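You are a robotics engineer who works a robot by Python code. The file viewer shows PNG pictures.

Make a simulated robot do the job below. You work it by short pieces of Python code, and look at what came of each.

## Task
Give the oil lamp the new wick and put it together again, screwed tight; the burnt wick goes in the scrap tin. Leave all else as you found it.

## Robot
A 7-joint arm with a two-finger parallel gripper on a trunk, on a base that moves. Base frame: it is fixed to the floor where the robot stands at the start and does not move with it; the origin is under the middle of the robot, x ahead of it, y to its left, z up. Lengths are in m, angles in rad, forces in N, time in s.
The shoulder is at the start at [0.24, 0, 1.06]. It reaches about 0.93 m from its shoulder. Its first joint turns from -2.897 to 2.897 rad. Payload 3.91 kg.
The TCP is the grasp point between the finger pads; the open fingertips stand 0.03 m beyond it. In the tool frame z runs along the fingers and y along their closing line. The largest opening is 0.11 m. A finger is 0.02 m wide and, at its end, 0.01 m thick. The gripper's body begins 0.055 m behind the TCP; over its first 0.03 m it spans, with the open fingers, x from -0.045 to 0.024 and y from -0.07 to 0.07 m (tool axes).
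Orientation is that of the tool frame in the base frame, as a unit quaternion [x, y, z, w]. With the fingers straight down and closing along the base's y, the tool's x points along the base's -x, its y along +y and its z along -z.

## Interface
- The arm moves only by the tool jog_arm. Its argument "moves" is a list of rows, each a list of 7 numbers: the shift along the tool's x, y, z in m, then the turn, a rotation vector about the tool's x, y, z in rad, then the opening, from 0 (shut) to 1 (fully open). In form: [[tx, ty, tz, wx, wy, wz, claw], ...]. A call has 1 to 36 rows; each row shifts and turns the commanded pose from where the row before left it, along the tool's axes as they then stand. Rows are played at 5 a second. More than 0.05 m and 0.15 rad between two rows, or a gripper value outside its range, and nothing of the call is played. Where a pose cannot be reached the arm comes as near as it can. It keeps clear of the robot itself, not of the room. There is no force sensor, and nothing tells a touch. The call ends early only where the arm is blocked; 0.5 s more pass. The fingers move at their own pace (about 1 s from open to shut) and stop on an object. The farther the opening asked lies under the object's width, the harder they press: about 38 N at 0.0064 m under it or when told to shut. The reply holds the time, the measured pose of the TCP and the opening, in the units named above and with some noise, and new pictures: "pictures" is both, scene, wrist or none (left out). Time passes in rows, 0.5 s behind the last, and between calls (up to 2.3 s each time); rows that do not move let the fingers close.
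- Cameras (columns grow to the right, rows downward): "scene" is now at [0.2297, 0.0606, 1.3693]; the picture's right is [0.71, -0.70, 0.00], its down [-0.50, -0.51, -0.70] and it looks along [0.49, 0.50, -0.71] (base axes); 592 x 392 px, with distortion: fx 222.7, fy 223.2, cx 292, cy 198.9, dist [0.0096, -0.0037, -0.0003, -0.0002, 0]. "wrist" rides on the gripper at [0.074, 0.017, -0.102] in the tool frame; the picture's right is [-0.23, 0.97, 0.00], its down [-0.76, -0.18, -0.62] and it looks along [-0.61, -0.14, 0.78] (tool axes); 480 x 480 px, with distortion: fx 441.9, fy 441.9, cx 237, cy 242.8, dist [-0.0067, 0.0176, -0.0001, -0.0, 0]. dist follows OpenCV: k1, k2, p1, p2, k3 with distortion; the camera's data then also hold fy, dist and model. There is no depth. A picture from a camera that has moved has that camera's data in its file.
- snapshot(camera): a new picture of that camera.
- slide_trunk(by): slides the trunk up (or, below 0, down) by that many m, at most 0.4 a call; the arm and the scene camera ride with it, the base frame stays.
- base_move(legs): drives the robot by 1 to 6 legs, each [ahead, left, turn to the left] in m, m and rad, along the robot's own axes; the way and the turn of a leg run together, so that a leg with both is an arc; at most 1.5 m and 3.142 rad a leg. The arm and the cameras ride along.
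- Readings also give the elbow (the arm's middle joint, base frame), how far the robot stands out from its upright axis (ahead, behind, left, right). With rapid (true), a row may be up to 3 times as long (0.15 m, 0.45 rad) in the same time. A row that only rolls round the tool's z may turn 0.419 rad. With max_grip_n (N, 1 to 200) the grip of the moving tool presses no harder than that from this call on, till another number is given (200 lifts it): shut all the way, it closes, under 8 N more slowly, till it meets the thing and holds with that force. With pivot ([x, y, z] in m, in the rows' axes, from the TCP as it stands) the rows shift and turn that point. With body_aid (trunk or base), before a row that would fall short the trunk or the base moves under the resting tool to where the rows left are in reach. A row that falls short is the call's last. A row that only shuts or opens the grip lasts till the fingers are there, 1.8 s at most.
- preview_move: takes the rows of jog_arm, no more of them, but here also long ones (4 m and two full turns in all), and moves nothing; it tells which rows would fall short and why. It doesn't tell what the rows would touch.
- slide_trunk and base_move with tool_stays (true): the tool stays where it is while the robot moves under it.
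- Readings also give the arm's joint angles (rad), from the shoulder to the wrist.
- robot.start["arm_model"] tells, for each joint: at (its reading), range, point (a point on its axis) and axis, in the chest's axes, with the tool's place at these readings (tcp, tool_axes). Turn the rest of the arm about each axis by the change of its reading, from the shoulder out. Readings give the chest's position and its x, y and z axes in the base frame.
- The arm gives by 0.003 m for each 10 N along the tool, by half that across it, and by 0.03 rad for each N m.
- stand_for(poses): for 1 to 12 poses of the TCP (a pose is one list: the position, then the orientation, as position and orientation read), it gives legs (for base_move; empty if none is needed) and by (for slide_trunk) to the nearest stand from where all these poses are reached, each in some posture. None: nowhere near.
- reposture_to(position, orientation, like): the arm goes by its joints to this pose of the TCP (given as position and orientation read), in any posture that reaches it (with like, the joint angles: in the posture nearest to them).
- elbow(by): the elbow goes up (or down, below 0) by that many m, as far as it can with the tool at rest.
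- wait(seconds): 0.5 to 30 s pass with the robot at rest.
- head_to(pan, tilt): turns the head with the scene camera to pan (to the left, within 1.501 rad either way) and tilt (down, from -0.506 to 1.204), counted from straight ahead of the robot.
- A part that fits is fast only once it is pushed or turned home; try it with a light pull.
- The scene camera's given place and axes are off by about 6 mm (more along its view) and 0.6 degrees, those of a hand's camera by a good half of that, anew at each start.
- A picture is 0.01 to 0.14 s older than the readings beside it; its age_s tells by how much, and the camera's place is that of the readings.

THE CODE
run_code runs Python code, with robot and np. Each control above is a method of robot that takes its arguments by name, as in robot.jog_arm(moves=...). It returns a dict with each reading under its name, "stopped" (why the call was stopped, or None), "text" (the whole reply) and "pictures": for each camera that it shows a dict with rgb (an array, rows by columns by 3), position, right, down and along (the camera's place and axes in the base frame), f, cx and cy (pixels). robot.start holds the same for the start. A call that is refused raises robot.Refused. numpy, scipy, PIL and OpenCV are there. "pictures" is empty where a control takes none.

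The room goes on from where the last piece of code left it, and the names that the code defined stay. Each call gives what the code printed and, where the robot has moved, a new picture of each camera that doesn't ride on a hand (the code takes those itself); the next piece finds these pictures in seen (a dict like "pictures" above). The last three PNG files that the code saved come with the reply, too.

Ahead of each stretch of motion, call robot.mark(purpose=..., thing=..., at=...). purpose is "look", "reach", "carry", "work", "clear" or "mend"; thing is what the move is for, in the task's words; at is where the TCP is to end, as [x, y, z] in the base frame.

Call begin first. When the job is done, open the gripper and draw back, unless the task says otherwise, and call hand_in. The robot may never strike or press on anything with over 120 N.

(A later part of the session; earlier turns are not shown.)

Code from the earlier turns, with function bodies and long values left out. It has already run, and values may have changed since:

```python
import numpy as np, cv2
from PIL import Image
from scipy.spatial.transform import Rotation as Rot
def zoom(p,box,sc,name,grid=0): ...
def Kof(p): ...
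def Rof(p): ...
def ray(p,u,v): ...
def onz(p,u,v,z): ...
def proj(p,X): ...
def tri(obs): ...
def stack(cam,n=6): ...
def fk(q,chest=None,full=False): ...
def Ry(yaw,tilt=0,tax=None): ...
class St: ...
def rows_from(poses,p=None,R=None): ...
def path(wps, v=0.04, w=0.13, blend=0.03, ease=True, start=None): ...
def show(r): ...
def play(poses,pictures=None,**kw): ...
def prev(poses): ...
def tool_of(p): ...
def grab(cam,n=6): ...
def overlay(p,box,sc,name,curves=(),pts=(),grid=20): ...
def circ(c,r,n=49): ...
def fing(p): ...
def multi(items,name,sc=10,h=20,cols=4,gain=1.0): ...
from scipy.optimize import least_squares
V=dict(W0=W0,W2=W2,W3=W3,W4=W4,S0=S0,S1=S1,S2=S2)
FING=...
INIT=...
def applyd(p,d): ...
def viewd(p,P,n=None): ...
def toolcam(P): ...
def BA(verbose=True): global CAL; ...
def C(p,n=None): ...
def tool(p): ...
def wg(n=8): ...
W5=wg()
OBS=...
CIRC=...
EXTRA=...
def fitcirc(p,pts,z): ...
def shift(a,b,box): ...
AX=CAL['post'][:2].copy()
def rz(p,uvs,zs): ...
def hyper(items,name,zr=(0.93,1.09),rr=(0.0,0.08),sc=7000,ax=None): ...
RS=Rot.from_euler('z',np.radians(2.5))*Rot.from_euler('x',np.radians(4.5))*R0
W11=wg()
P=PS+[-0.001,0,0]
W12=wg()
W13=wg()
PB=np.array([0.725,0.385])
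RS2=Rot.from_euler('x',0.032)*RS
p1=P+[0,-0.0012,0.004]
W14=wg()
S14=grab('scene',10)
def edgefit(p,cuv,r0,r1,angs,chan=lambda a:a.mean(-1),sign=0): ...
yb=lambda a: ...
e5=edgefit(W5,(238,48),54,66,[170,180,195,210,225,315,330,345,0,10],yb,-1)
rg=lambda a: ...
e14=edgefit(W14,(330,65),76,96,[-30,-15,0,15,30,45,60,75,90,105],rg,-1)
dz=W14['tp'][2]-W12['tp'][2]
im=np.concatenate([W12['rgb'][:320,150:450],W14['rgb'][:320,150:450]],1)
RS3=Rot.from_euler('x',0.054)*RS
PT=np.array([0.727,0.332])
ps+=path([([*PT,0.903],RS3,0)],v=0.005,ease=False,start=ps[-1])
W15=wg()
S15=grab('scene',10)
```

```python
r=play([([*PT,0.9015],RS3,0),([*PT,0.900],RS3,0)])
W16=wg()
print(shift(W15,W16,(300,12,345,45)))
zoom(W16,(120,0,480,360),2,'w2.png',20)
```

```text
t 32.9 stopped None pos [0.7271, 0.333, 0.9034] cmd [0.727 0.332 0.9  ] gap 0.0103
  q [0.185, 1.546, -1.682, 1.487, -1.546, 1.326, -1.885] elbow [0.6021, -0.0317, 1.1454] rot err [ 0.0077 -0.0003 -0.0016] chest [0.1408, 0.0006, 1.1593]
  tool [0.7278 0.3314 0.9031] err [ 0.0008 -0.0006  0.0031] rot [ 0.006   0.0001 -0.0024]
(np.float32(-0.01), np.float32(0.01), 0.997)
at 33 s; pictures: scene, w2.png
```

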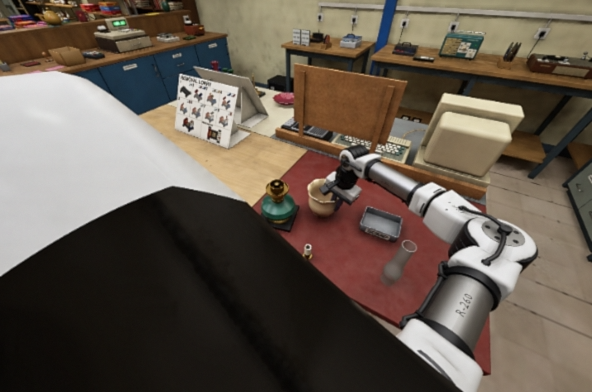

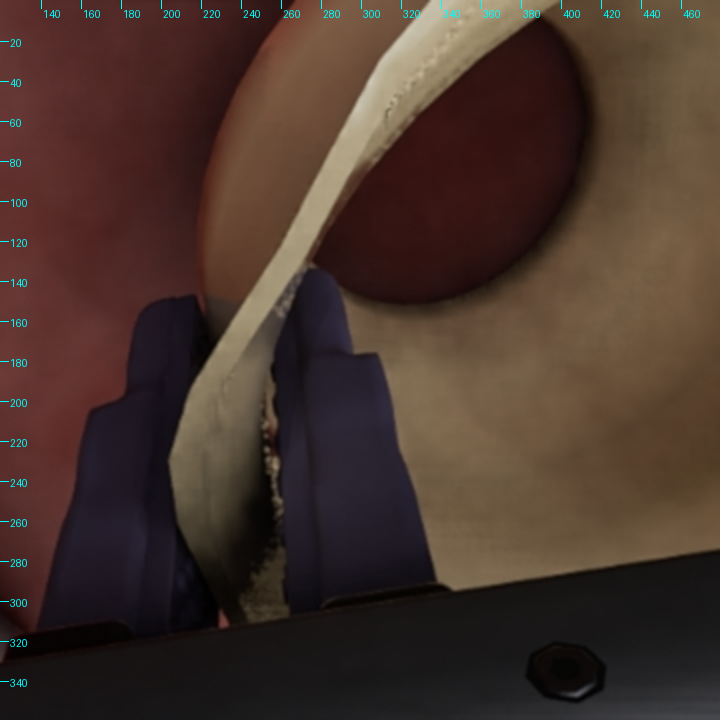

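```python
SH_PARK=(W16['tp'].copy(),RS3)
robot.mark(purpose='clear',thing='lamp shade',at=[0.727,0.322,0.985])
p=np.array([*PT,0.9025]); z3=RS3.apply([0,0,1])
ps=[(p,RS3,0.05),(p,RS3,0.33),(p,RS3,0.33),(p,RS3,0.33)]+path([(p-0.082*z3,RS3,0.33)],v=0.025,start=(p,RS3,0.33))
r=play(ps)
W17=wg()
robot.mark(purpose='reach',thing='lamp burner',at=[0.589,0.486,0.96])
ps=path([([0.69,0.365,1.04],Ry(-0.7),0.6),([*AX,1.05],Ry(-2.2),1.0)],v=0.03,w=0.28,blend=0.03)
r=play(ps,rapid=True)
W18=wg(); S18=grab('scene',10)
overlay(C(W18),(80,0,400,300),3,'w.png',[],[CAL['post']])
overlay(C(W17),(0,0,480,360),2,'w2.png',[])
overlay(C(S18),(255,160,300,230),14,'s.png',[],grid=5)
```

```text
t 35.5 stopped None pos [0.7251, 0.3227, 0.9855] cmd [0.7273 0.3212 0.9838] gap 0.0364
  q [0.218, 1.655, -1.585, 1.522, -1.443, 1.435, -1.881] elbow [0.5993, -0.0407, 1.1878] rot err [ 0.0014  0.0039 -0.0054] chest [0.141, 0.0007, 1.1592]
  tool [0.7256 0.32   0.9848] err [-0.0017 -0.0012  0.001 ] rot [ 0.0006  0.0058 -0.0039]
t 37.9 stopped None pos [0.5899, 0.4865, 1.0508] cmd [0.5894 0.4862 1.05  ] gap 0.1103
  q [-0.276, 1.888, -1.717, 1.342, -1.229, 1.51, 0.644] elbow [0.5611, 0.1286, 1.2684] rot err [-0.0045 -0.     -0.0018] chest [0.1411, 0.0007, 1.1592]
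  tool [0.5886 0.489  1.051 ] err [-0.0008  0.0028  0.001 ] rot [-0.0025 -0.0036 -0.0014]
at 38 s; pictures: scene, w.png, w2.png, s.png
```

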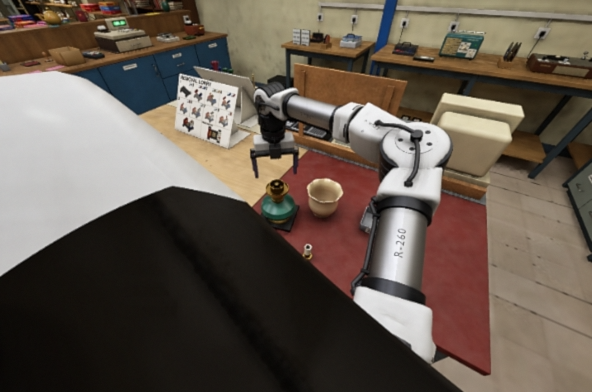

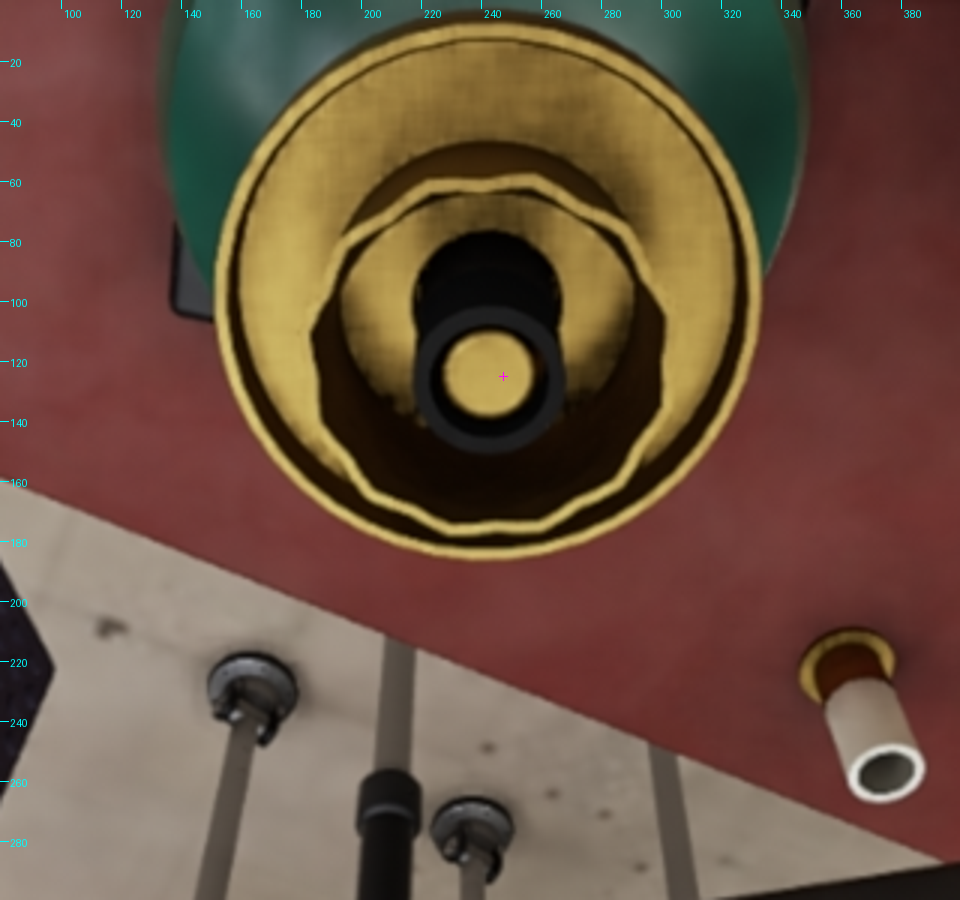

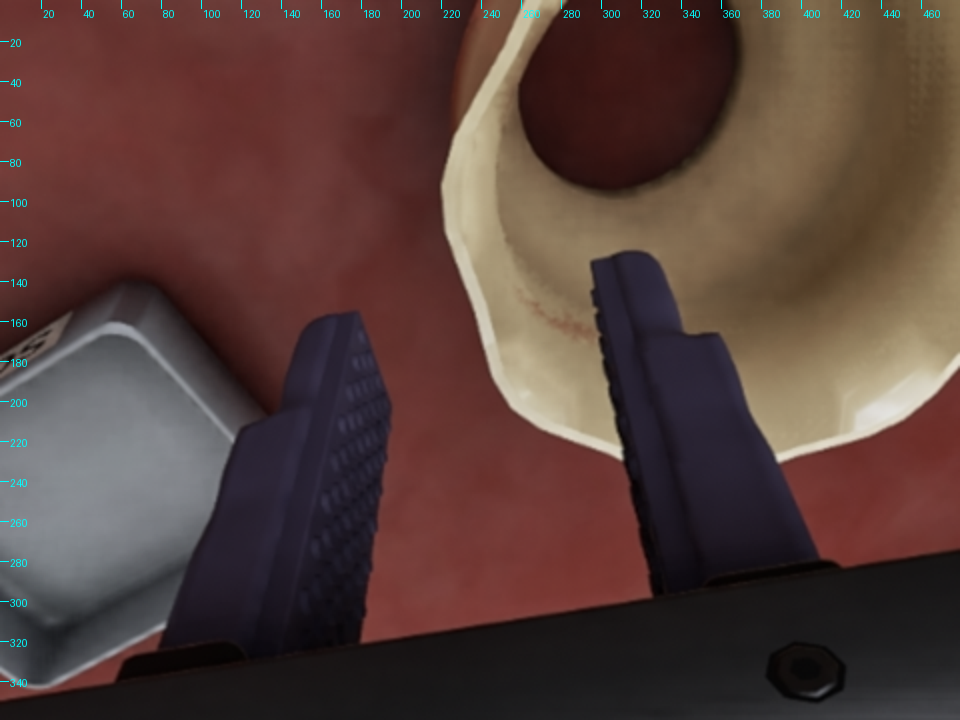

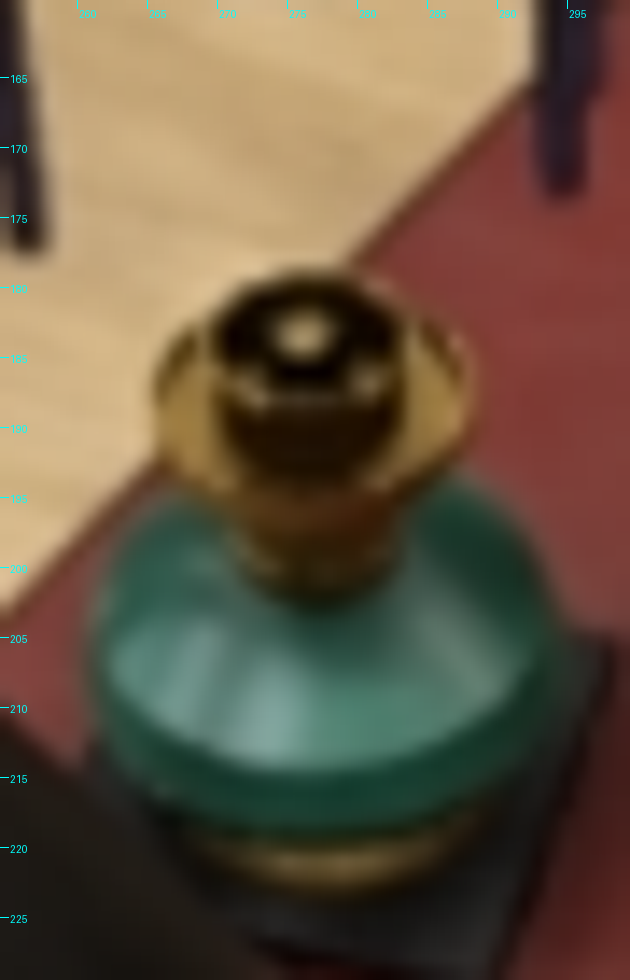

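```python
import inspect
lum=lambda a:a[...,0]+a[...,1]-a[...,2]*1.0
def disc(p,uv,r,chan=lum,sign=-1,angs=range(0,360,20),w=5):
    e=np.array(edgefit(p,uv,r-w,r+w,list(angs),chan,sign),np.float32); (cx,cy),(a,b),t=cv2.fitEllipse(e); return round(cx,2),round(cy,2),round(a,1),round(b,1),e
for n,p,uv,rr in [('W11',W11,(335.5,42.5),12.5),('W12',W12,(369,98),16),('W18',W18,(242,124),14.5)]:
    d=disc(p,uv,rr); print(n,d[:4]); V[n]=p
    CIRC.append(('post','rp',n,[tuple(x) for x in d[4][::3]],.6))
INIT['rp']=[0.006]
g=edgefit(W18,(242,96),84,97,[0,25,50,75,100,125,150,175,200],lambda a:a[...,1]-a[...,2],-1)
g2=edgefit(W18,(242,96),84,97,[225,250,290,315],lambda a:a[...,0],-1)
CIRC.append(('gal','rg','W18',g+g2,.7)); INIT.update(gal=[.589,.486,.967],rg=[.039])
e=edgefit(W14,(300,35),80,92,[10,30,50,70,90],lambda a:a[...,1]-a[...,2],-1); V['W14']=W14
CIRC.append(('gal','rg','W14',e,.7))
EXTRA.append(lambda P:(P['gal'][:2]-P['post'][:2])/.0003)
d=disc(W18,(374.7,257),9,lambda a:a.mean(-1),1,w=3.5); print(d[:4]); OBS.append(('wick','W18',d[0],d[1],.4))
CIRC.append(('wb','rf','W18',[(345.6,224),(377.8,220),(363,208.7),(350.5,233)],.6))
V['S18']=S18; OBS.append(('post','S18',275.5,183.4,.4))
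def BA(verbose=True):
    global CAL
    P0={k:np.array(v,float) for k,v in INIT.items()}
    P0.update(dw=CAL['dw'].copy(),ds=CAL['ds'].copy(),fg=np.array([.01,0,.03]))
    used=set([o[1] for o in OBS]+[o[2] for o in CIRC])
    for n in V:
        if n in used: P0['v_'+n]=CAL.get('v_'+n,np.zeros(6)).copy()
    keys=list(P0); idx=np.cumsum([0]+[len(P0[k]) for k in keys])
    un=lambda x:{k:x[idx[i]:idx[i+1]] for i,k in enumerate(keys)}
    def res(x,lab=False):
        P=un(x); out=[]
        vs={n:viewd(V[n],P,n) for n in used}
        for k,n,u,v,sg in OBS: out.append(((k,n),(proj(vs[n],P[k])[0]-[u,v])/sg))
        for k,rk,n,pts,sg in CIRC:
            p=vs[n]; nn=cv2.undistortPoints(np.array([pts],float),Kof(p),np.array(p['dist'],float))[:,0] if len(pts)==1 else cv2.undistortPoints(np.array(pts,float)[:,None],Kof(p),np.array(p['dist'],float))[:,0]
            D=np.c_[nn,np.ones(len(nn))]@Rof(p).T; t=(P[k][2]-p['position'][2])/D[:,2]; X=p['position']+D*t[:,None]
            out.append(((k,rk,n),(np.linalg.norm(X[:,:2]-P[k][:2],axis=1)-P[rk][0])/t*p['f']/sg))
        tc=toolcam(P); a,d,zt=P['fg']
        for g,sy,sx,u,v in FING: out.append((('f',g,sy,sx),(proj(tc,[sx*a,sy*(g/2+d),zt])[0]-[u,v])/.7))
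        out.append(('dw',P['dw']/([.0025]*3+[.004]*3))); out.append(('ds',P['ds']/([.004,.004,.006]+[.007]*3)))
        out.append(('fg',(P['fg']-[.01,0,.03])/[.001,.002,.002]))
        for n in used: out.append((n,P['v_'+n]/([.0008]*3+[.0017]*3)))
        for i,f in enumerate(EXTRA): out.append((('x',i),np.atleast_1d(f(P))))
        return out if lab else np.concatenate([o[1] for o in out])
    sol=least_squares(res,np.concatenate([P0[k] for k in keys]),x_scale=1e-3,max_nfev=12)
    CAL=un(sol.x); sd=un(np.sqrt(np.diag(np.linalg.pinv(sol.jac.T@sol.jac))))
    print('cost',sol.cost,'n',len(sol.fun)-len(sol.x))
    for k in keys:
        if not k.startswith('v_'): print(k,CAL[k].round(4),'+-',sd[k].round(4))
    for l,e in res(sol.x,True):
        if np.abs(e).max()>2: print(' big',l,e.round(1))
    for k in INIT: INIT[k]=CAL[k].copy()
BA()
```

```text
W11 (336.0, 43.25, 22.0, 26.2)
W12 (369.15, 99.33, 27.7, 34.6)
W18 (242.32, 124.02, 27.6, 29.4)
(374.9, 257.45, 13.1, 19.2)
cost 18.648468313601708 n 118
post [0.5888 0.4864 0.9817] +- [0.0005 0.0004 0.0017]
wick [0.5378 0.2928 0.8707] +- [0.0006 0.0009 0.0022]
p1 [0.5642 0.4011 0.8307] +- [0.0008 0.0007 0.0026]
p2 [0.5025 0.511  0.8306] +- [0.001  0.0008 0.0026]
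p3 [0.6136 0.5719 0.8307] +- [0.001  0.0008 0.0026]
ctop [0.5889 0.4861 1.1381] +- [0.0009 0.0004 0.0019]
rc [0.0171] +- [0.0002]
rci [0.015] +- [0.0002]
t1 [0.7876 0.1156 0.8534] +- [0.0026 0.0029 0.0038]
t2 [0.7504 0.232  0.8534] +- [0.0021 0.0022 0.0038]
t4 [0.8765 0.1444 0.8533] +- [0.0032 0.0028 0.0038]
wb [0.5379 0.2927 0.8205] +- [0.0006 0.0009 0.0024]
rf [0.0147] +- [0.0002]
rp [0.006] +- [0.0001]
gal [0.5888 0.4863 0.9645] +- [0.0005 0.0004 0.0019]
rg [0.0394] +- [0.0003]
dw [-0.0019  0.0021  0.0026  0.0025  0.0001 -0.0015] +- [0.0003 0.001  0.0014 0.0022 0.0017 0.0013]
ds [ 0.0034 -0.001  -0.0046  0.0005  0.0083  0.0049] +- [0.003  0.0031 0.0041 0.0044 0.0043 0.0046]
fg [0.0098 0.0012 0.0305] +- [0.0001 0.0003 0.0015]
at 38 s; pictures: none, as the robot has not moved
```

```python
AX=CAL['post'][:2].copy()
Y0=-4.35
ps=path([([*AX,1.02],Ry(-3.5),1.0),([*AX,0.968],Ry(Y0),0.92)],v=0.018,w=0.28,blend=0.01)
r=play(ps,rapid=True)
W19=wg(); S19=grab('scene',6)
overlay(C(W19),(0,0,480,360),3,'w.png',fing(W19)+[circ(CAL['gal'],CAL['rg'][0])],[CAL['post']])
print(r['text'])
```

```text
t 40.2 stopped None pos [0.5875, 0.4875, 0.9701] cmd [0.5888 0.4864 0.968 ] gap 0.1011
  q [-0.339, 1.943, -2.016, 1.382, -1.096, 1.241, 2.763] elbow [0.5506, 0.1414, 1.2749] rot err [-0.0023 -0.0033  0.0002] chest [0.1411, 0.0007, 1.1591]
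  tool [0.5882 0.4884 0.9692] err [-0.0005  0.002   0.0012] rot [-0.0052 -0.0015  0.0006]
time_s: 40.2
position: [0.5875, 0.4875, 0.9701]
orientation: [0.823, -0.568, 0.002, 0.0]
finger_gap: 0.1011
joint angles: [-0.339, 1.943, -2.016, 1.382, -1.096, 1.241, 2.763]
elbow: [0.5506, 0.1414, 1.2749]
joints allow a turn about the tool's z of: [0.349, -5.76]
trunk travel left (down, up): [-0.675, 0.007]
robot x, y, heading: [-0.0015, 0.0042, -0.003]
stands out: [0.654, 0.34, 0.536, 0.34]
chest position: [0.1411, 0.0007, 1.1591]
chest axes: [[1.0, 0.0, 0.0001], [0.0, 1.0, 0.0], [-0.0001, 0.0, 1.0]]
head pan, tilt: [0.792, 0.792]
at 40 s; pictures: scene, w.png
```

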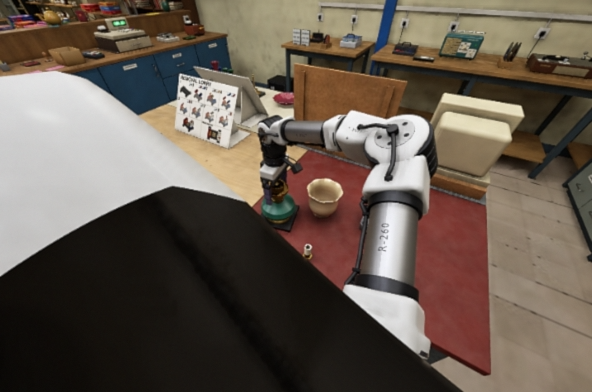

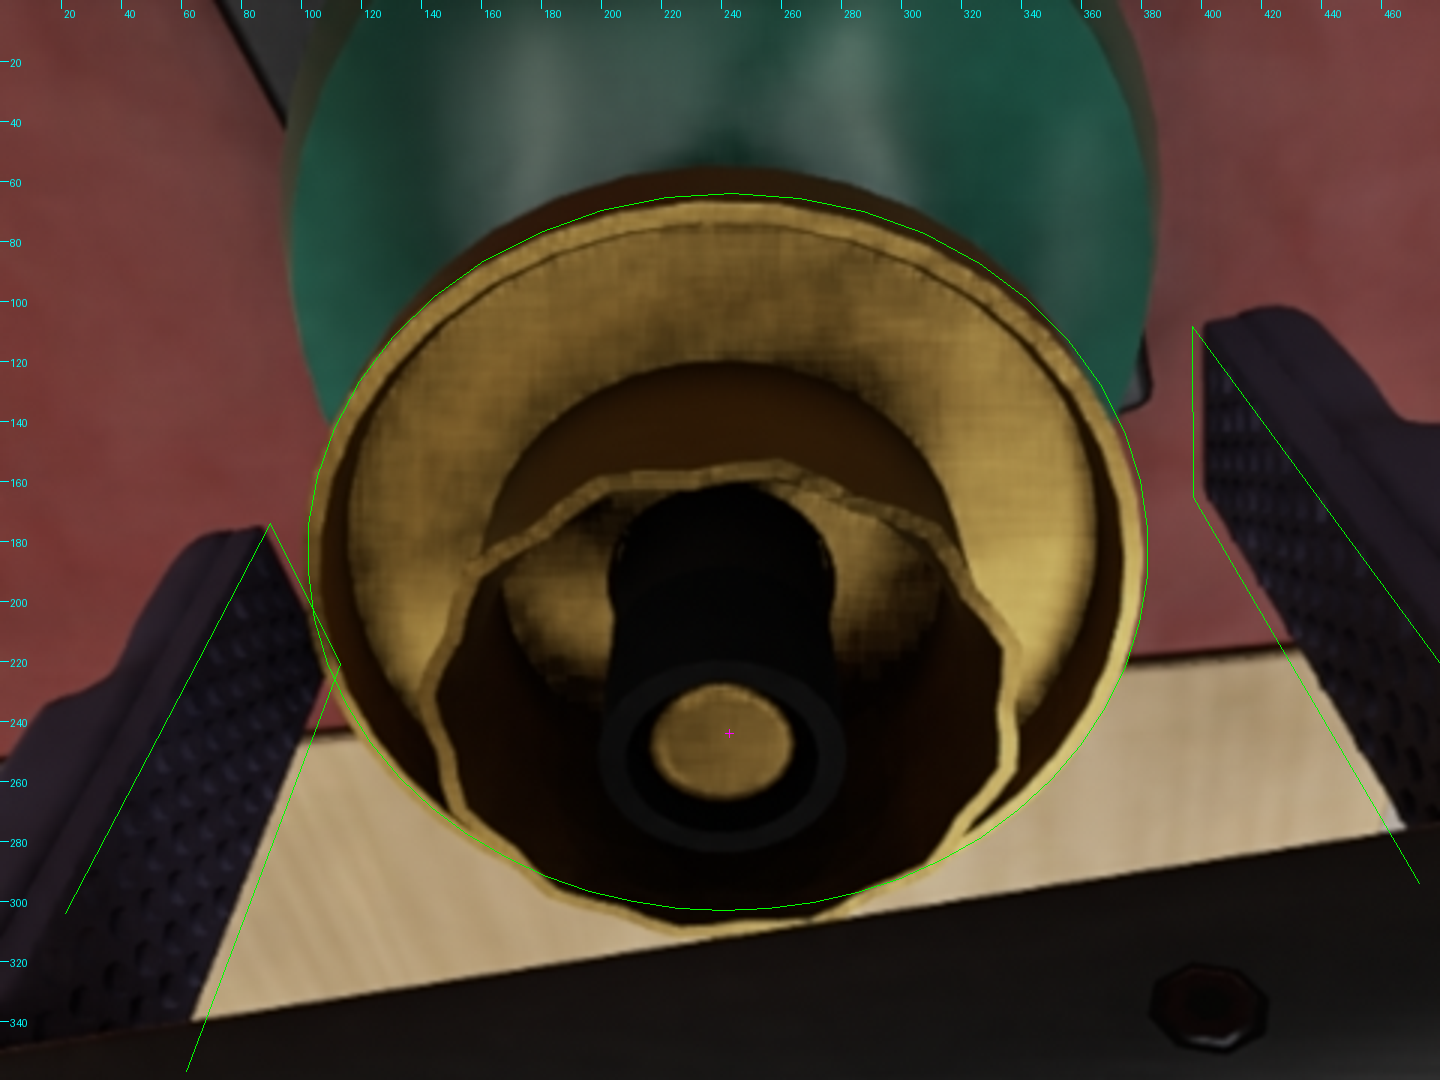

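```python
V['W19']=W19
d=disc(W19,(240,246.5),21.5,w=5); print(d[:4]); CIRC.append(('post','rp','W19',[tuple(x) for x in d[4][::3]],.6))
g=edgefit(W19,(241,185),112,142,[-30,-15,0,15,30,160,175,190],lambda a:a[...,0],-1); 
g=[(380.5,186),(373,220),(240,66.3),(200,71),(290,74),(340,103),(102,186),(112,226),(150,277),(322,279)]
CIRC.append(('gal','rg','W19',g,.9))
BA()
def intool(p,X,n=None):
    q=C(p,n); q0=C(p)
    # X world -> camera of refined view -> tool frame
    c=(np.array(X)-q['position'])@Rof(q); tc=toolcam(CAL); return tc['position']+Rof(tc)@c
for n in ['W18','W19']:
    print(n,intool(V[n],CAL['gal'],n).round(4),intool(V[n],CAL['post'],n).round(4),CAL['v_'+n].round(4), 'tool',(V[n]['tp']+CAL['v_'+n][:3]).round(4),'cmd',V[n]['cp'].round(4))
```

```text
(240.04, 246.82, 37.4, 46.0)
cost 30.107068825842155 n 134
post [0.5888 0.4867 0.982 ] +- [0.0004 0.0003 0.0016]
wick [0.538  0.2931 0.8707] +- [0.0006 0.0008 0.0021]
p1 [0.5643 0.4015 0.8308] +- [0.0008 0.0007 0.0026]
p2 [0.5026 0.5113 0.8307] +- [0.001  0.0008 0.0026]
p3 [0.6137 0.5723 0.8308] +- [0.0009 0.0008 0.0026]
ctop [0.5889 0.4862 1.1382] +- [0.0009 0.0004 0.0019]
rc [0.0171] +- [0.0002]
rci [0.015] +- [0.0002]
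t1 [0.7878 0.1161 0.8533] +- [0.0025 0.0028 0.0038]
t2 [0.7506 0.2324 0.8533] +- [0.0021 0.0021 0.0038]
t4 [0.8766 0.1449 0.8533] +- [0.0031 0.0027 0.0038]
wb [0.5381 0.2931 0.8205] +- [0.0006 0.0008 0.0023]
rf [0.0147] +- [0.0002]
rp [0.006] +- [0.0001]
gal [0.5887 0.4864 0.9638] +- [0.0004 0.0003 0.0017]
rg [0.0395] +- [0.0003]
dw [-0.002   0.0021  0.0026  0.0025  0.0009 -0.0012] +- [0.0003 0.001  0.0013 0.0021 0.0016 0.0013]
ds [ 0.0034 -0.001  -0.0045  0.0008  0.0082  0.005 ] +- [0.003  0.0031 0.004  0.0044 0.0043 0.0046]
fg [0.0098 0.0012 0.0306] +- [0.0001 0.0003 0.0015]
 big ('gal', 'rg', 'W19') [ 1.1 -0.1  0.1  0.7 -0.  -1.  -0.5 -2.2  2.3 -1.8]
W18 [-0.0012  0.0002  0.0868] [-0.0009  0.0001  0.0686] [ 0.0004 -0.0013 -0.0005  0.0004 -0.0002 -0.0004] tool [0.589  0.4876 1.0506] cmd [0.5894 0.4862 1.05  ]
W19 [ 0.0015 -0.0004  0.0054] [ 0.0014 -0.0006 -0.0127] [-0.0005 -0.0007  0.     -0.0002  0.0002 -0.    ] tool [0.5878 0.4877 0.9692] cmd [0.5888 0.4864 0.968 ]
at 40 s; pictures: none, as the robot has not moved
```

```python
AXC=np.array([0.5888,0.4864])+[0.001,-0.0012]
p=np.array([*AXC,0.968]); R=Ry(Y0)
r=play([(p,R,0.8),(p,R,0.0),(p,R,0.0),(p,R,0.0)],max_grip_n=200)
W20=wg()
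robot.mark(purpose='work',thing='lamp burner',at=[0.589,0.486,0.972])
r=play([(p,Ry(Y0+a),0) for a in (0.06,0.16,0.28,0.40)])
W21=wg(); S21=grab('scene',6)
zoom(W21,(0,0,480,360),2,'w.png',20)
im=np.concatenate([S19['rgb'][150:245,245:315],S21['rgb'][150:245,245:315]],1); Image.fromarray(im).resize((1120,760),Image.BICUBIC).save('s.png')
print(shift(W20,W21,(170,140,320,200)))
```

```text
t 41.5 stopped None pos [0.5886, 0.4865, 0.9701] cmd [0.5898 0.4852 0.968 ] gap 0.0774
  q [-0.335, 1.943, -2.016, 1.382, -1.096, 1.241, 2.759] elbow [0.5508, 0.144, 1.2723] rot err [-0.0023 -0.0033  0.0002] chest [0.1409, 0.0005, 1.1591]
  tool [0.5899 0.4853 0.969 ] err [0.0001 0.0001 0.001 ] rot [-0.0035 -0.0007  0.0015]
t 42.7 stopped None pos [0.5884, 0.4863, 0.9702] cmd [0.5898 0.4852 0.968 ] gap 0.0774
  q [-0.319, 1.915, -1.972, 1.386, -1.14, 1.269, 2.377] elbow [0.5557, 0.1409, 1.2634] rot err [-0.0008 -0.0018 -0.0016] chest [0.141, 0.0009, 1.1591]
  tool [0.5884 0.4852 0.9696] err [-0.0014 -0.      0.0016] rot [-0.003  -0.0011  0.0011]
(np.float32(0.24), np.float32(-0.06), 0.88)
at 43 s; pictures: scene, w.png, s.png
```

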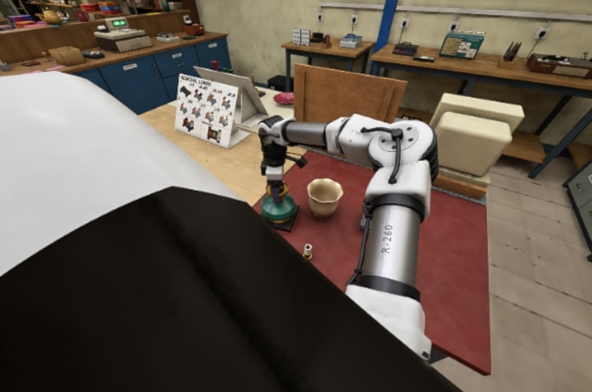

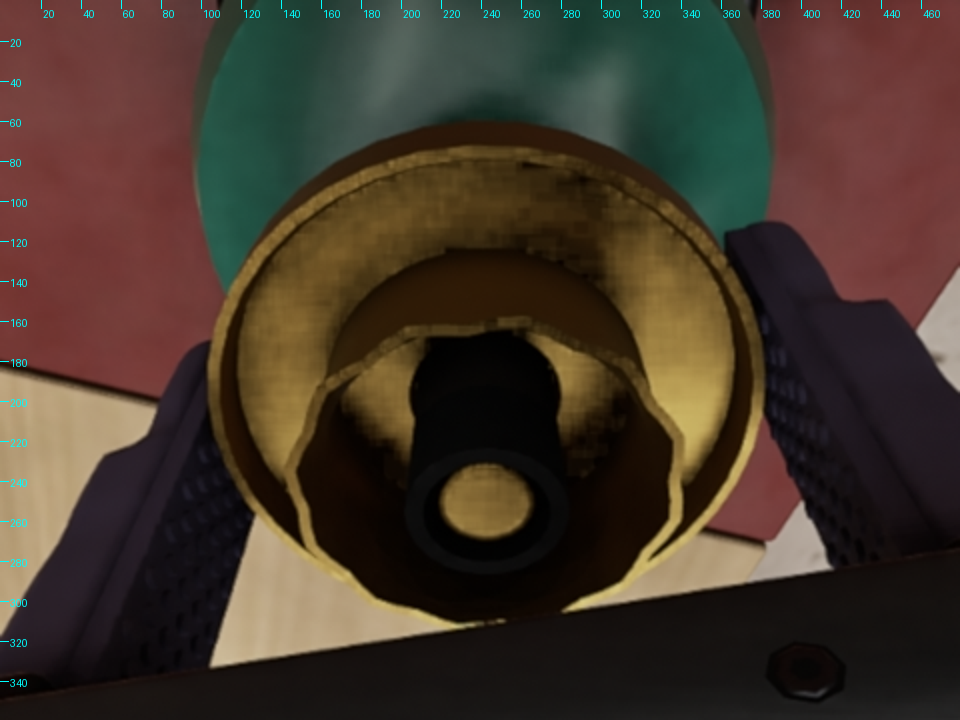

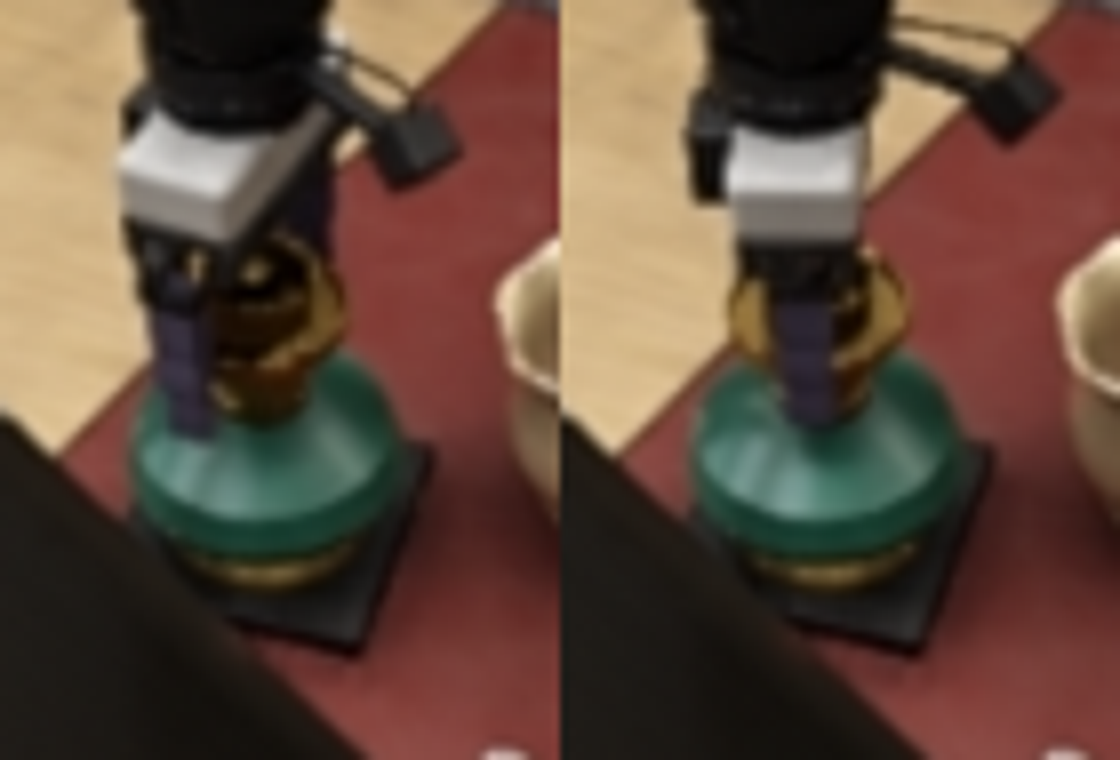

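```python
def turn(y0,y1,z0,z1,c=0,w=0.26,xy=None):
    xy=AXC if xy is None else xy
    L=abs(y1-y0)/w; n=int(np.ceil(L+1))
    while True:
        sp=np.minimum(1,np.minimum((np.arange(n)+0.75)/2.0,(n-np.arange(n)-0.25)/2.0))
        if sp.sum()>=L: break
        n+=1
    t=np.cumsum(sp)/sp.sum()
    return [(np.array([*xy,z0+(z1-z0)*k]),Ry(y0+(y1-y0)*k),c) for k in t]
def postz(p,uv,rr=21):
    d=disc(p,uv,rr,w=6); tc=toolcam(CAL)
    from scipy.optimize import brentq
    f=lambda z:fitcirc(tc,d[4],z)
    zs=np.linspace(-0.03,0.05,81); out=[f(z) for z in zs]
    # depth at which the disc lies nearest to the tool axis
    i=np.argmin([np.linalg.norm(o[0]) for o in out]); return d[:4],round(zs[i],4),out[i][0].round(4),round(out[i][1],5)
print(postz(W20,(243,251)),postz(W21,(243,250)))
r=play(turn(Y0+0.4,Y0+3.1,0.968,0.970),rapid=True)
W22=wg(); S22=grab('scene',6)
zoom(W22,(0,0,480,360),2,'w.png',20)
im=np.concatenate([S19['rgb'][150:245,245:315],S22['rgb'][150:245,245:315]],1); Image.fromarray(im).resize((1120,760),Image.BICUBIC).save('s.png')
print(shift(W21,W22,(170,140,320,200)),postz(W22,(243,245)))
```

```text
((242.78, 250.31, 37.3, 46.3), np.float64(-0.013), array([ 0.0003, -0.0002]), np.float64(0.00611)) ((242.28, 250.07, 36.8, 44.7), np.float64(-0.013), array([ 0.0004, -0.0003]), np.float64(0.00597))
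t 45.4 stopped None pos [0.5896, 0.4855, 0.9706] cmd [0.5898 0.4852 0.97  ] gap 0.0774
  q [-0.265, 1.756, -1.754, 1.389, -1.354, 1.426, -0.271] elbow [0.575, 0.1272, 1.2193] rot err [0.0012 0.0016 0.0002] chest [0.1411, 0.0008, 1.1591]
  tool [0.5885 0.4854 0.9702] err [-0.0013  0.0002  0.0002] rot [0.0018 0.0006 0.0016]
(np.float32(0.09), np.float32(0.05), 0.762) ((242.77, 248.0, 36.7, 46.8), np.float64(-0.012), array([ 0.0003, -0.0002]), np.float64(0.00611))
at 45 s; pictures: scene, w.png, s.png
```

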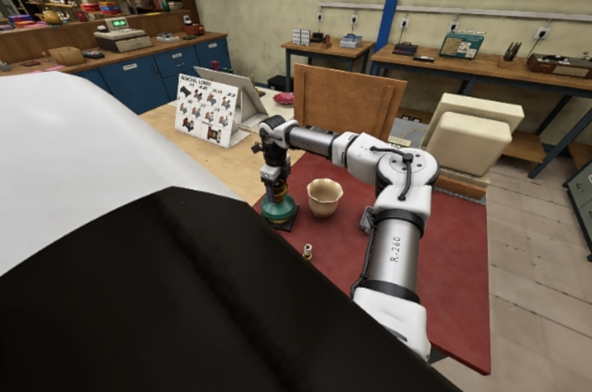

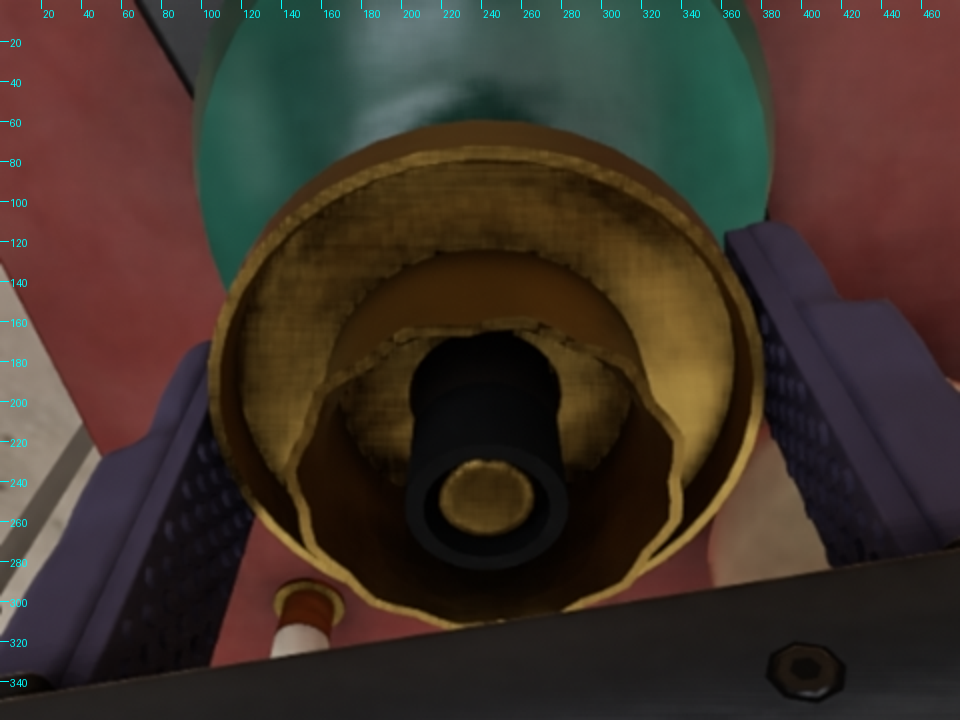

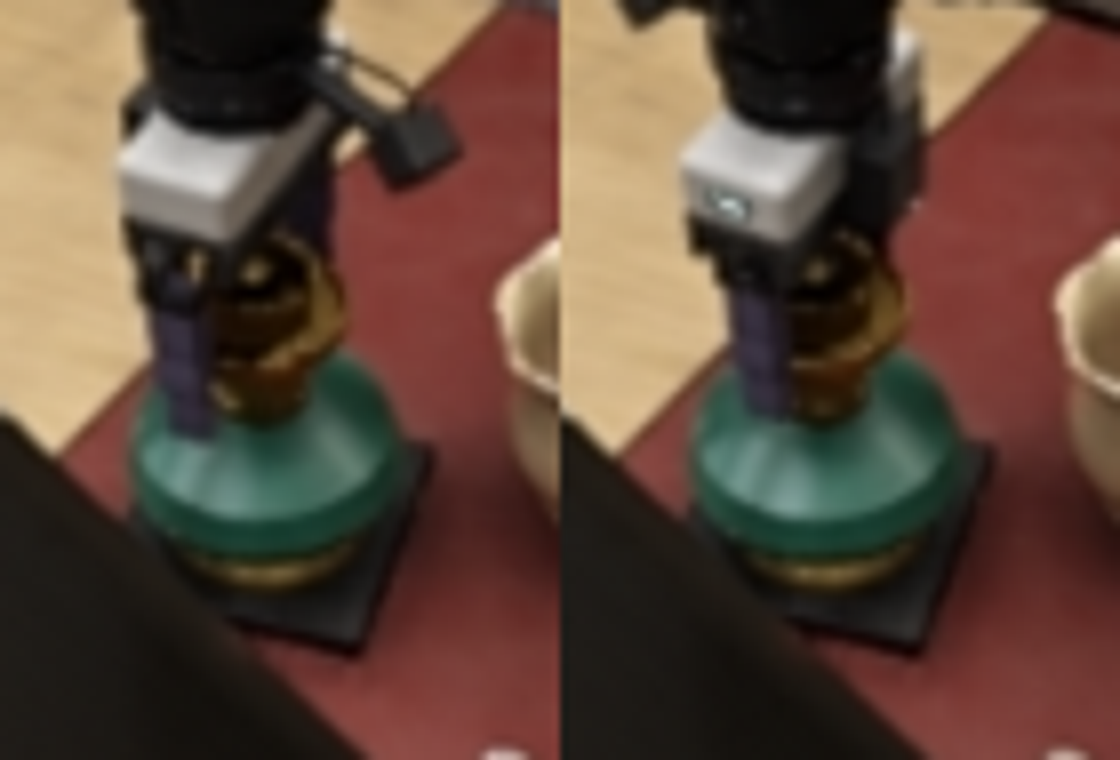

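```python
r=play(turn(Y0+3.1,Y0+5.7,0.970,0.9735),rapid=True)
W23=wg(); S23=grab('scene',6)
zoom(W23,(0,0,480,360),2,'w.png',20)
print(shift(W21,W23,(170,140,320,200)),postz(W23,(243,244)))
```

```text
t 48.1 stopped None pos [0.5902, 0.4859, 0.9712] cmd [0.5898 0.4852 0.9735] gap 0.0774
  q [-0.255, 1.67, -1.644, 1.388, -1.459, 1.515, -2.859] elbow [0.5776, 0.1223, 1.1941] rot err [0.0016 0.0012 0.0026] chest [0.1411, 0.0001, 1.1609]
  tool [0.5898 0.4869 0.9722] err [ 0.      0.0017 -0.0013] rot [0.0007 0.0036 0.0032]
(np.float32(0.59), np.float32(0.1), 0.895) ((243.26, 246.08, 35.8, 46.0), np.float64(-0.011), array([ 0.0001, -0.0001]), np.float64(0.00602))
at 48 s; pictures: scene, w.png
```

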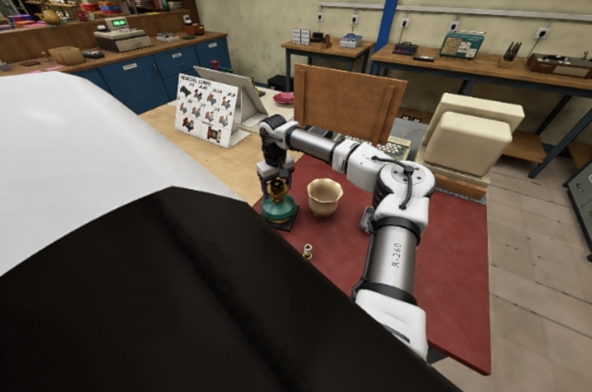

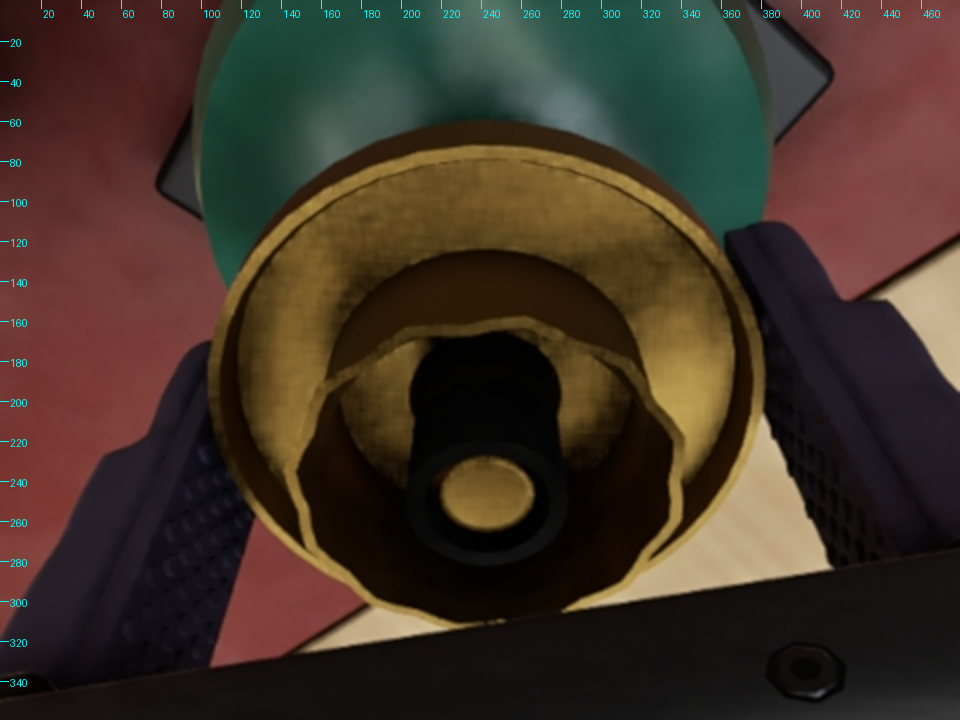

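```python
def rewind(y0,y1,z,xy=None):
    xy=AXC if xy is None else xy
    p=np.array([*xy,z]); ps=[(p,Ry(y0),0.68),(p,Ry(y0),0.9),(p,Ry(y0),0.9)]
    t=turn(y0,y1,z,z,0.9,w=0.40,xy=xy)
    t[-1]=(t[-1][0],t[-1][1],0.82)
    return ps+t+[(p,Ry(y1),0.0)]*2
Y1=Y0+5.7
r=play(rewind(Y1,Y0,0.970))
W24=wg(); print(postz(W24,(243,250)))
r=play(turn(Y0,Y0+2.9,0.970,0.9735),rapid=True)
W25=wg()
zoom(W25,(0,0,480,360),2,'w.png',20)
print(shift(W24,W25,(170,140,320,200)),postz(W25,(243,246)))
```

```text
t 53.6 stopped None pos [0.5899, 0.4856, 0.9709] cmd [0.5898 0.4852 0.97  ] gap 0.0781
  q [-0.325, 1.929, -1.99, 1.386, -1.122, 1.258, 2.77] elbow [0.5516, 0.1397, 1.274] rot err [-0.0028 -0.0005 -0.0026] chest [0.1403, 0.0004, 1.1602]
  tool [0.5894 0.4869 0.9702] err [-0.0004  0.0017  0.0002] rot [-0.0031  0.0001 -0.0009]
((243.7, 248.96, 36.3, 45.5), np.float64(-0.012), array([-0.0001, -0.    ]), np.float64(0.00602))
t 56.6 stopped None pos [0.5885, 0.4868, 0.9722] cmd [0.5898 0.4852 0.9735] gap 0.0781
  q [-0.264, 1.756, -1.751, 1.391, -1.354, 1.426, -0.075] elbow [0.5748, 0.1275, 1.2232] rot err [0.0028 0.0002 0.008 ] chest [0.1408, -0.0001, 1.1611]
  tool [0.5894 0.4857 0.9709] err [-0.0004  0.0005 -0.0026] rot [0.0042 0.0001 0.008 ]
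(np.float32(0.25), np.float32(-0.39), 0.834) ((243.59, 246.58, 35.0, 46.4), np.float64(-0.011), array([-0.0001, -0.    ]), np.float64(0.00596))
at 57 s; pictures: scene, w.png
```

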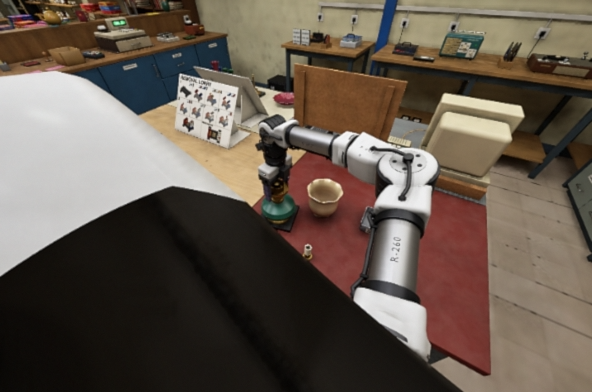

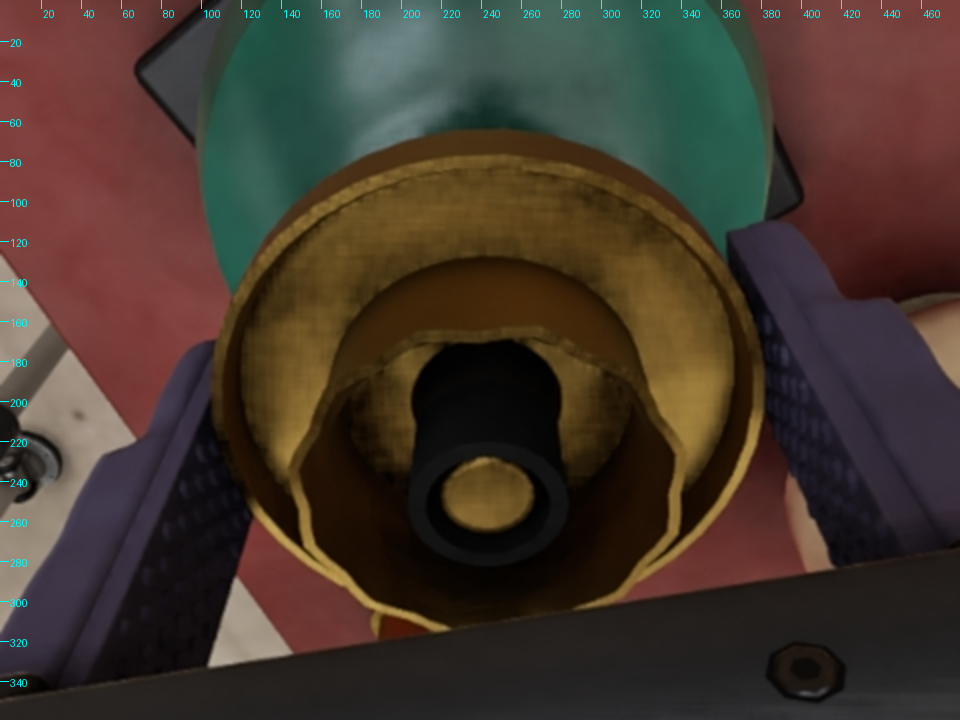

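```python
r=play(turn(Y0+2.9,Y0+5.7,0.9735,0.9745),rapid=True)
W26=wg()
zoom(W26,(0,0,480,360),2,'w.png',20)
print(shift(W24,W26,(170,140,320,200)),postz(W26,(243,242)))
```

```text
t 59.6 stopped None pos [0.5898, 0.4856, 0.9731] cmd [0.5898 0.4852 0.9745] gap 0.0781
  q [-0.257, 1.667, -1.639, 1.386, -1.463, 1.524, -2.857] elbow [0.5766, 0.1263, 1.1955] rot err [-0.0041  0.0019  0.0026] chest [0.1407, -0.0004, 1.1611]
  tool [0.5894 0.485  0.9726] err [-0.0004 -0.0002 -0.0019] rot [-0.0042  0.0028  0.0028]
(np.float32(0.17), np.float32(-0.19), 0.89) ((243.86, 244.28, 36.0, 44.6), np.float64(-0.01), array([-0.0001,  0.    ]), np.float64(0.00599))
at 60 s; pictures: scene, w.png
```

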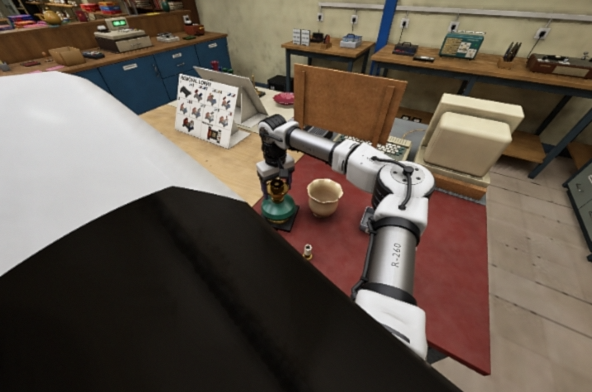

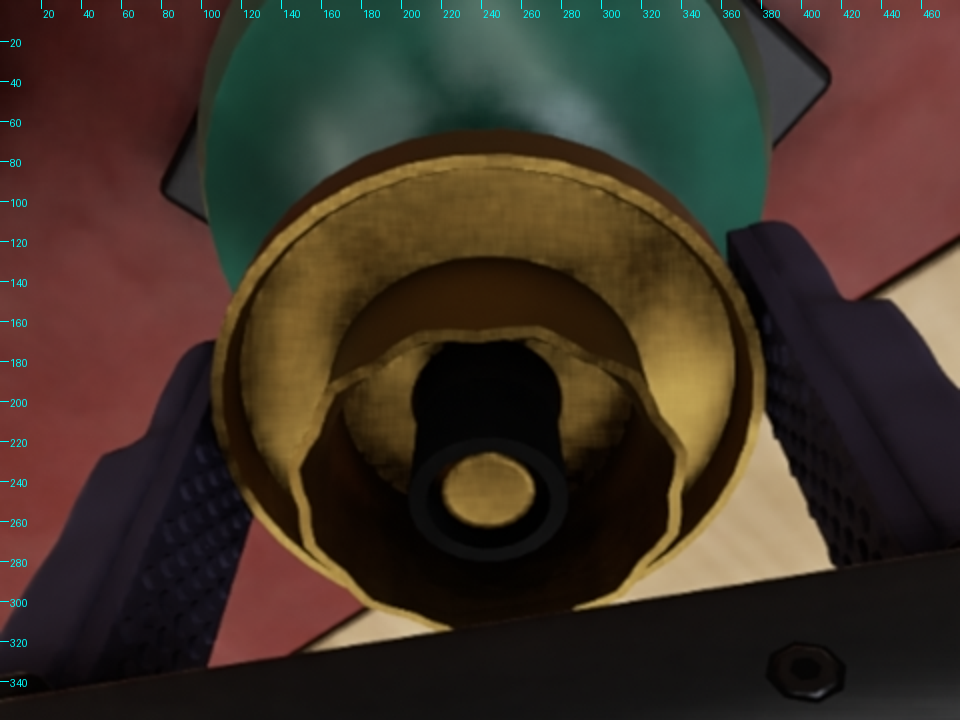

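```python
r=play(rewind(Y1,Y0,0.972))
W27=wg(); print(postz(W27,(243,244)))
r=play(turn(Y0,Y0+2.4,0.972,0.976),rapid=True)
W28=wg()
zoom(W28,(0,0,480,360),2,'w.png',20)
print(shift(W27,W28,(170,140,320,200)),postz(W28,(243,240)))
```

```text
t 65.1 stopped None pos [0.5897, 0.4849, 0.9752] cmd [0.5898 0.4852 0.972 ] gap 0.0775
  q [-0.316, 1.922, -1.97, 1.391, -1.136, 1.267, 2.775] elbow [0.5571, 0.1378, 1.2723] rot err [ 0.0016 -0.0011  0.0002] chest [0.1406, -0.0006, 1.1608]
  tool [0.5905 0.4844 0.9738] err [ 0.0007 -0.0008  0.0018] rot [-0.003  -0.0017  0.0017]
((243.76, 243.86, 35.7, 44.1), np.float64(-0.01), array([0., 0.]), np.float64(0.00593))
t 67.8 stopped None pos [0.588, 0.4864, 0.9771] cmd [0.5898 0.4852 0.976 ] gap 0.0774
  q [-0.271, 1.78, -1.77, 1.388, -1.33, 1.419, 0.424] elbow [0.5709, 0.1258, 1.23] rot err [-0.0022 -0.0039  0.0038] chest [0.1407, -0.0006, 1.1608]
  tool [0.5893 0.4873 0.9787] err [-0.0005  0.0021  0.0027] rot [-0.0016 -0.0036  0.0032]
(np.float32(1.18), np.float32(-0.15), 0.727) ((242.79, 236.22, 38.5, 52.7), np.float64(-0.008), array([ 0.0003, -0.0002]), np.float64(0.00667))
at 68 s; pictures: scene, w.png
```

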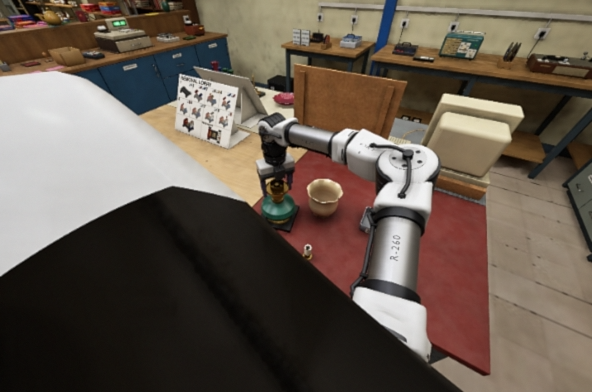

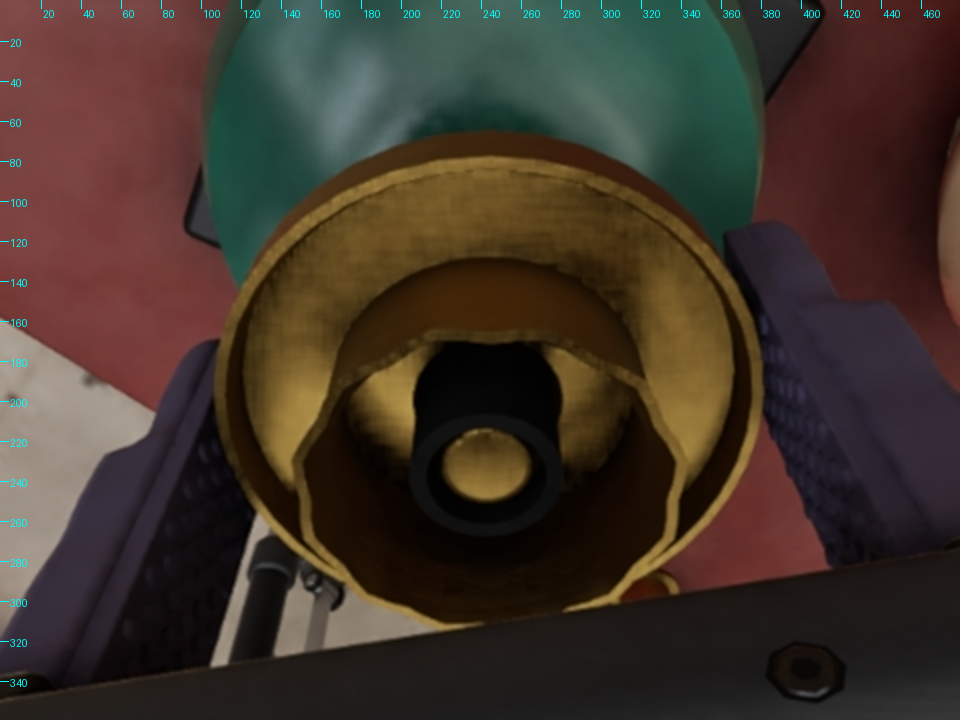

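```python
YB=Y0+2.4
robot.mark(purpose='carry',thing='lamp burner',at=[0.62,0.24,0.87])
r=play(path([([*AXC,1.052],Ry(YB),0)],v=0.014))
W29=wg(); S29=grab('scene',10)
zoom(W29,(0,0,480,360),2,'w.png',20)
overlay(C(S29),(250,140,305,230),12,'s.png',[],grid=5)
```

```text
t 69.5 stopped None pos [0.5877, 0.485, 1.0528] cmd [0.5898 0.4852 1.052 ] gap 0.0774
  q [-0.26, 1.873, -1.689, 1.363, -1.253, 1.52, 0.403] elbow [0.5614, 0.1246, 1.2644] rot err [-0.0005 -0.0028  0.0022] chest [0.1406, -0.0006, 1.1608]
  tool [0.5889 0.4845 1.0517] err [-0.0009 -0.0007 -0.0003] rot [ 0.0018 -0.0048  0.0027]
at 70 s; pictures: scene, w.png, s.png
```

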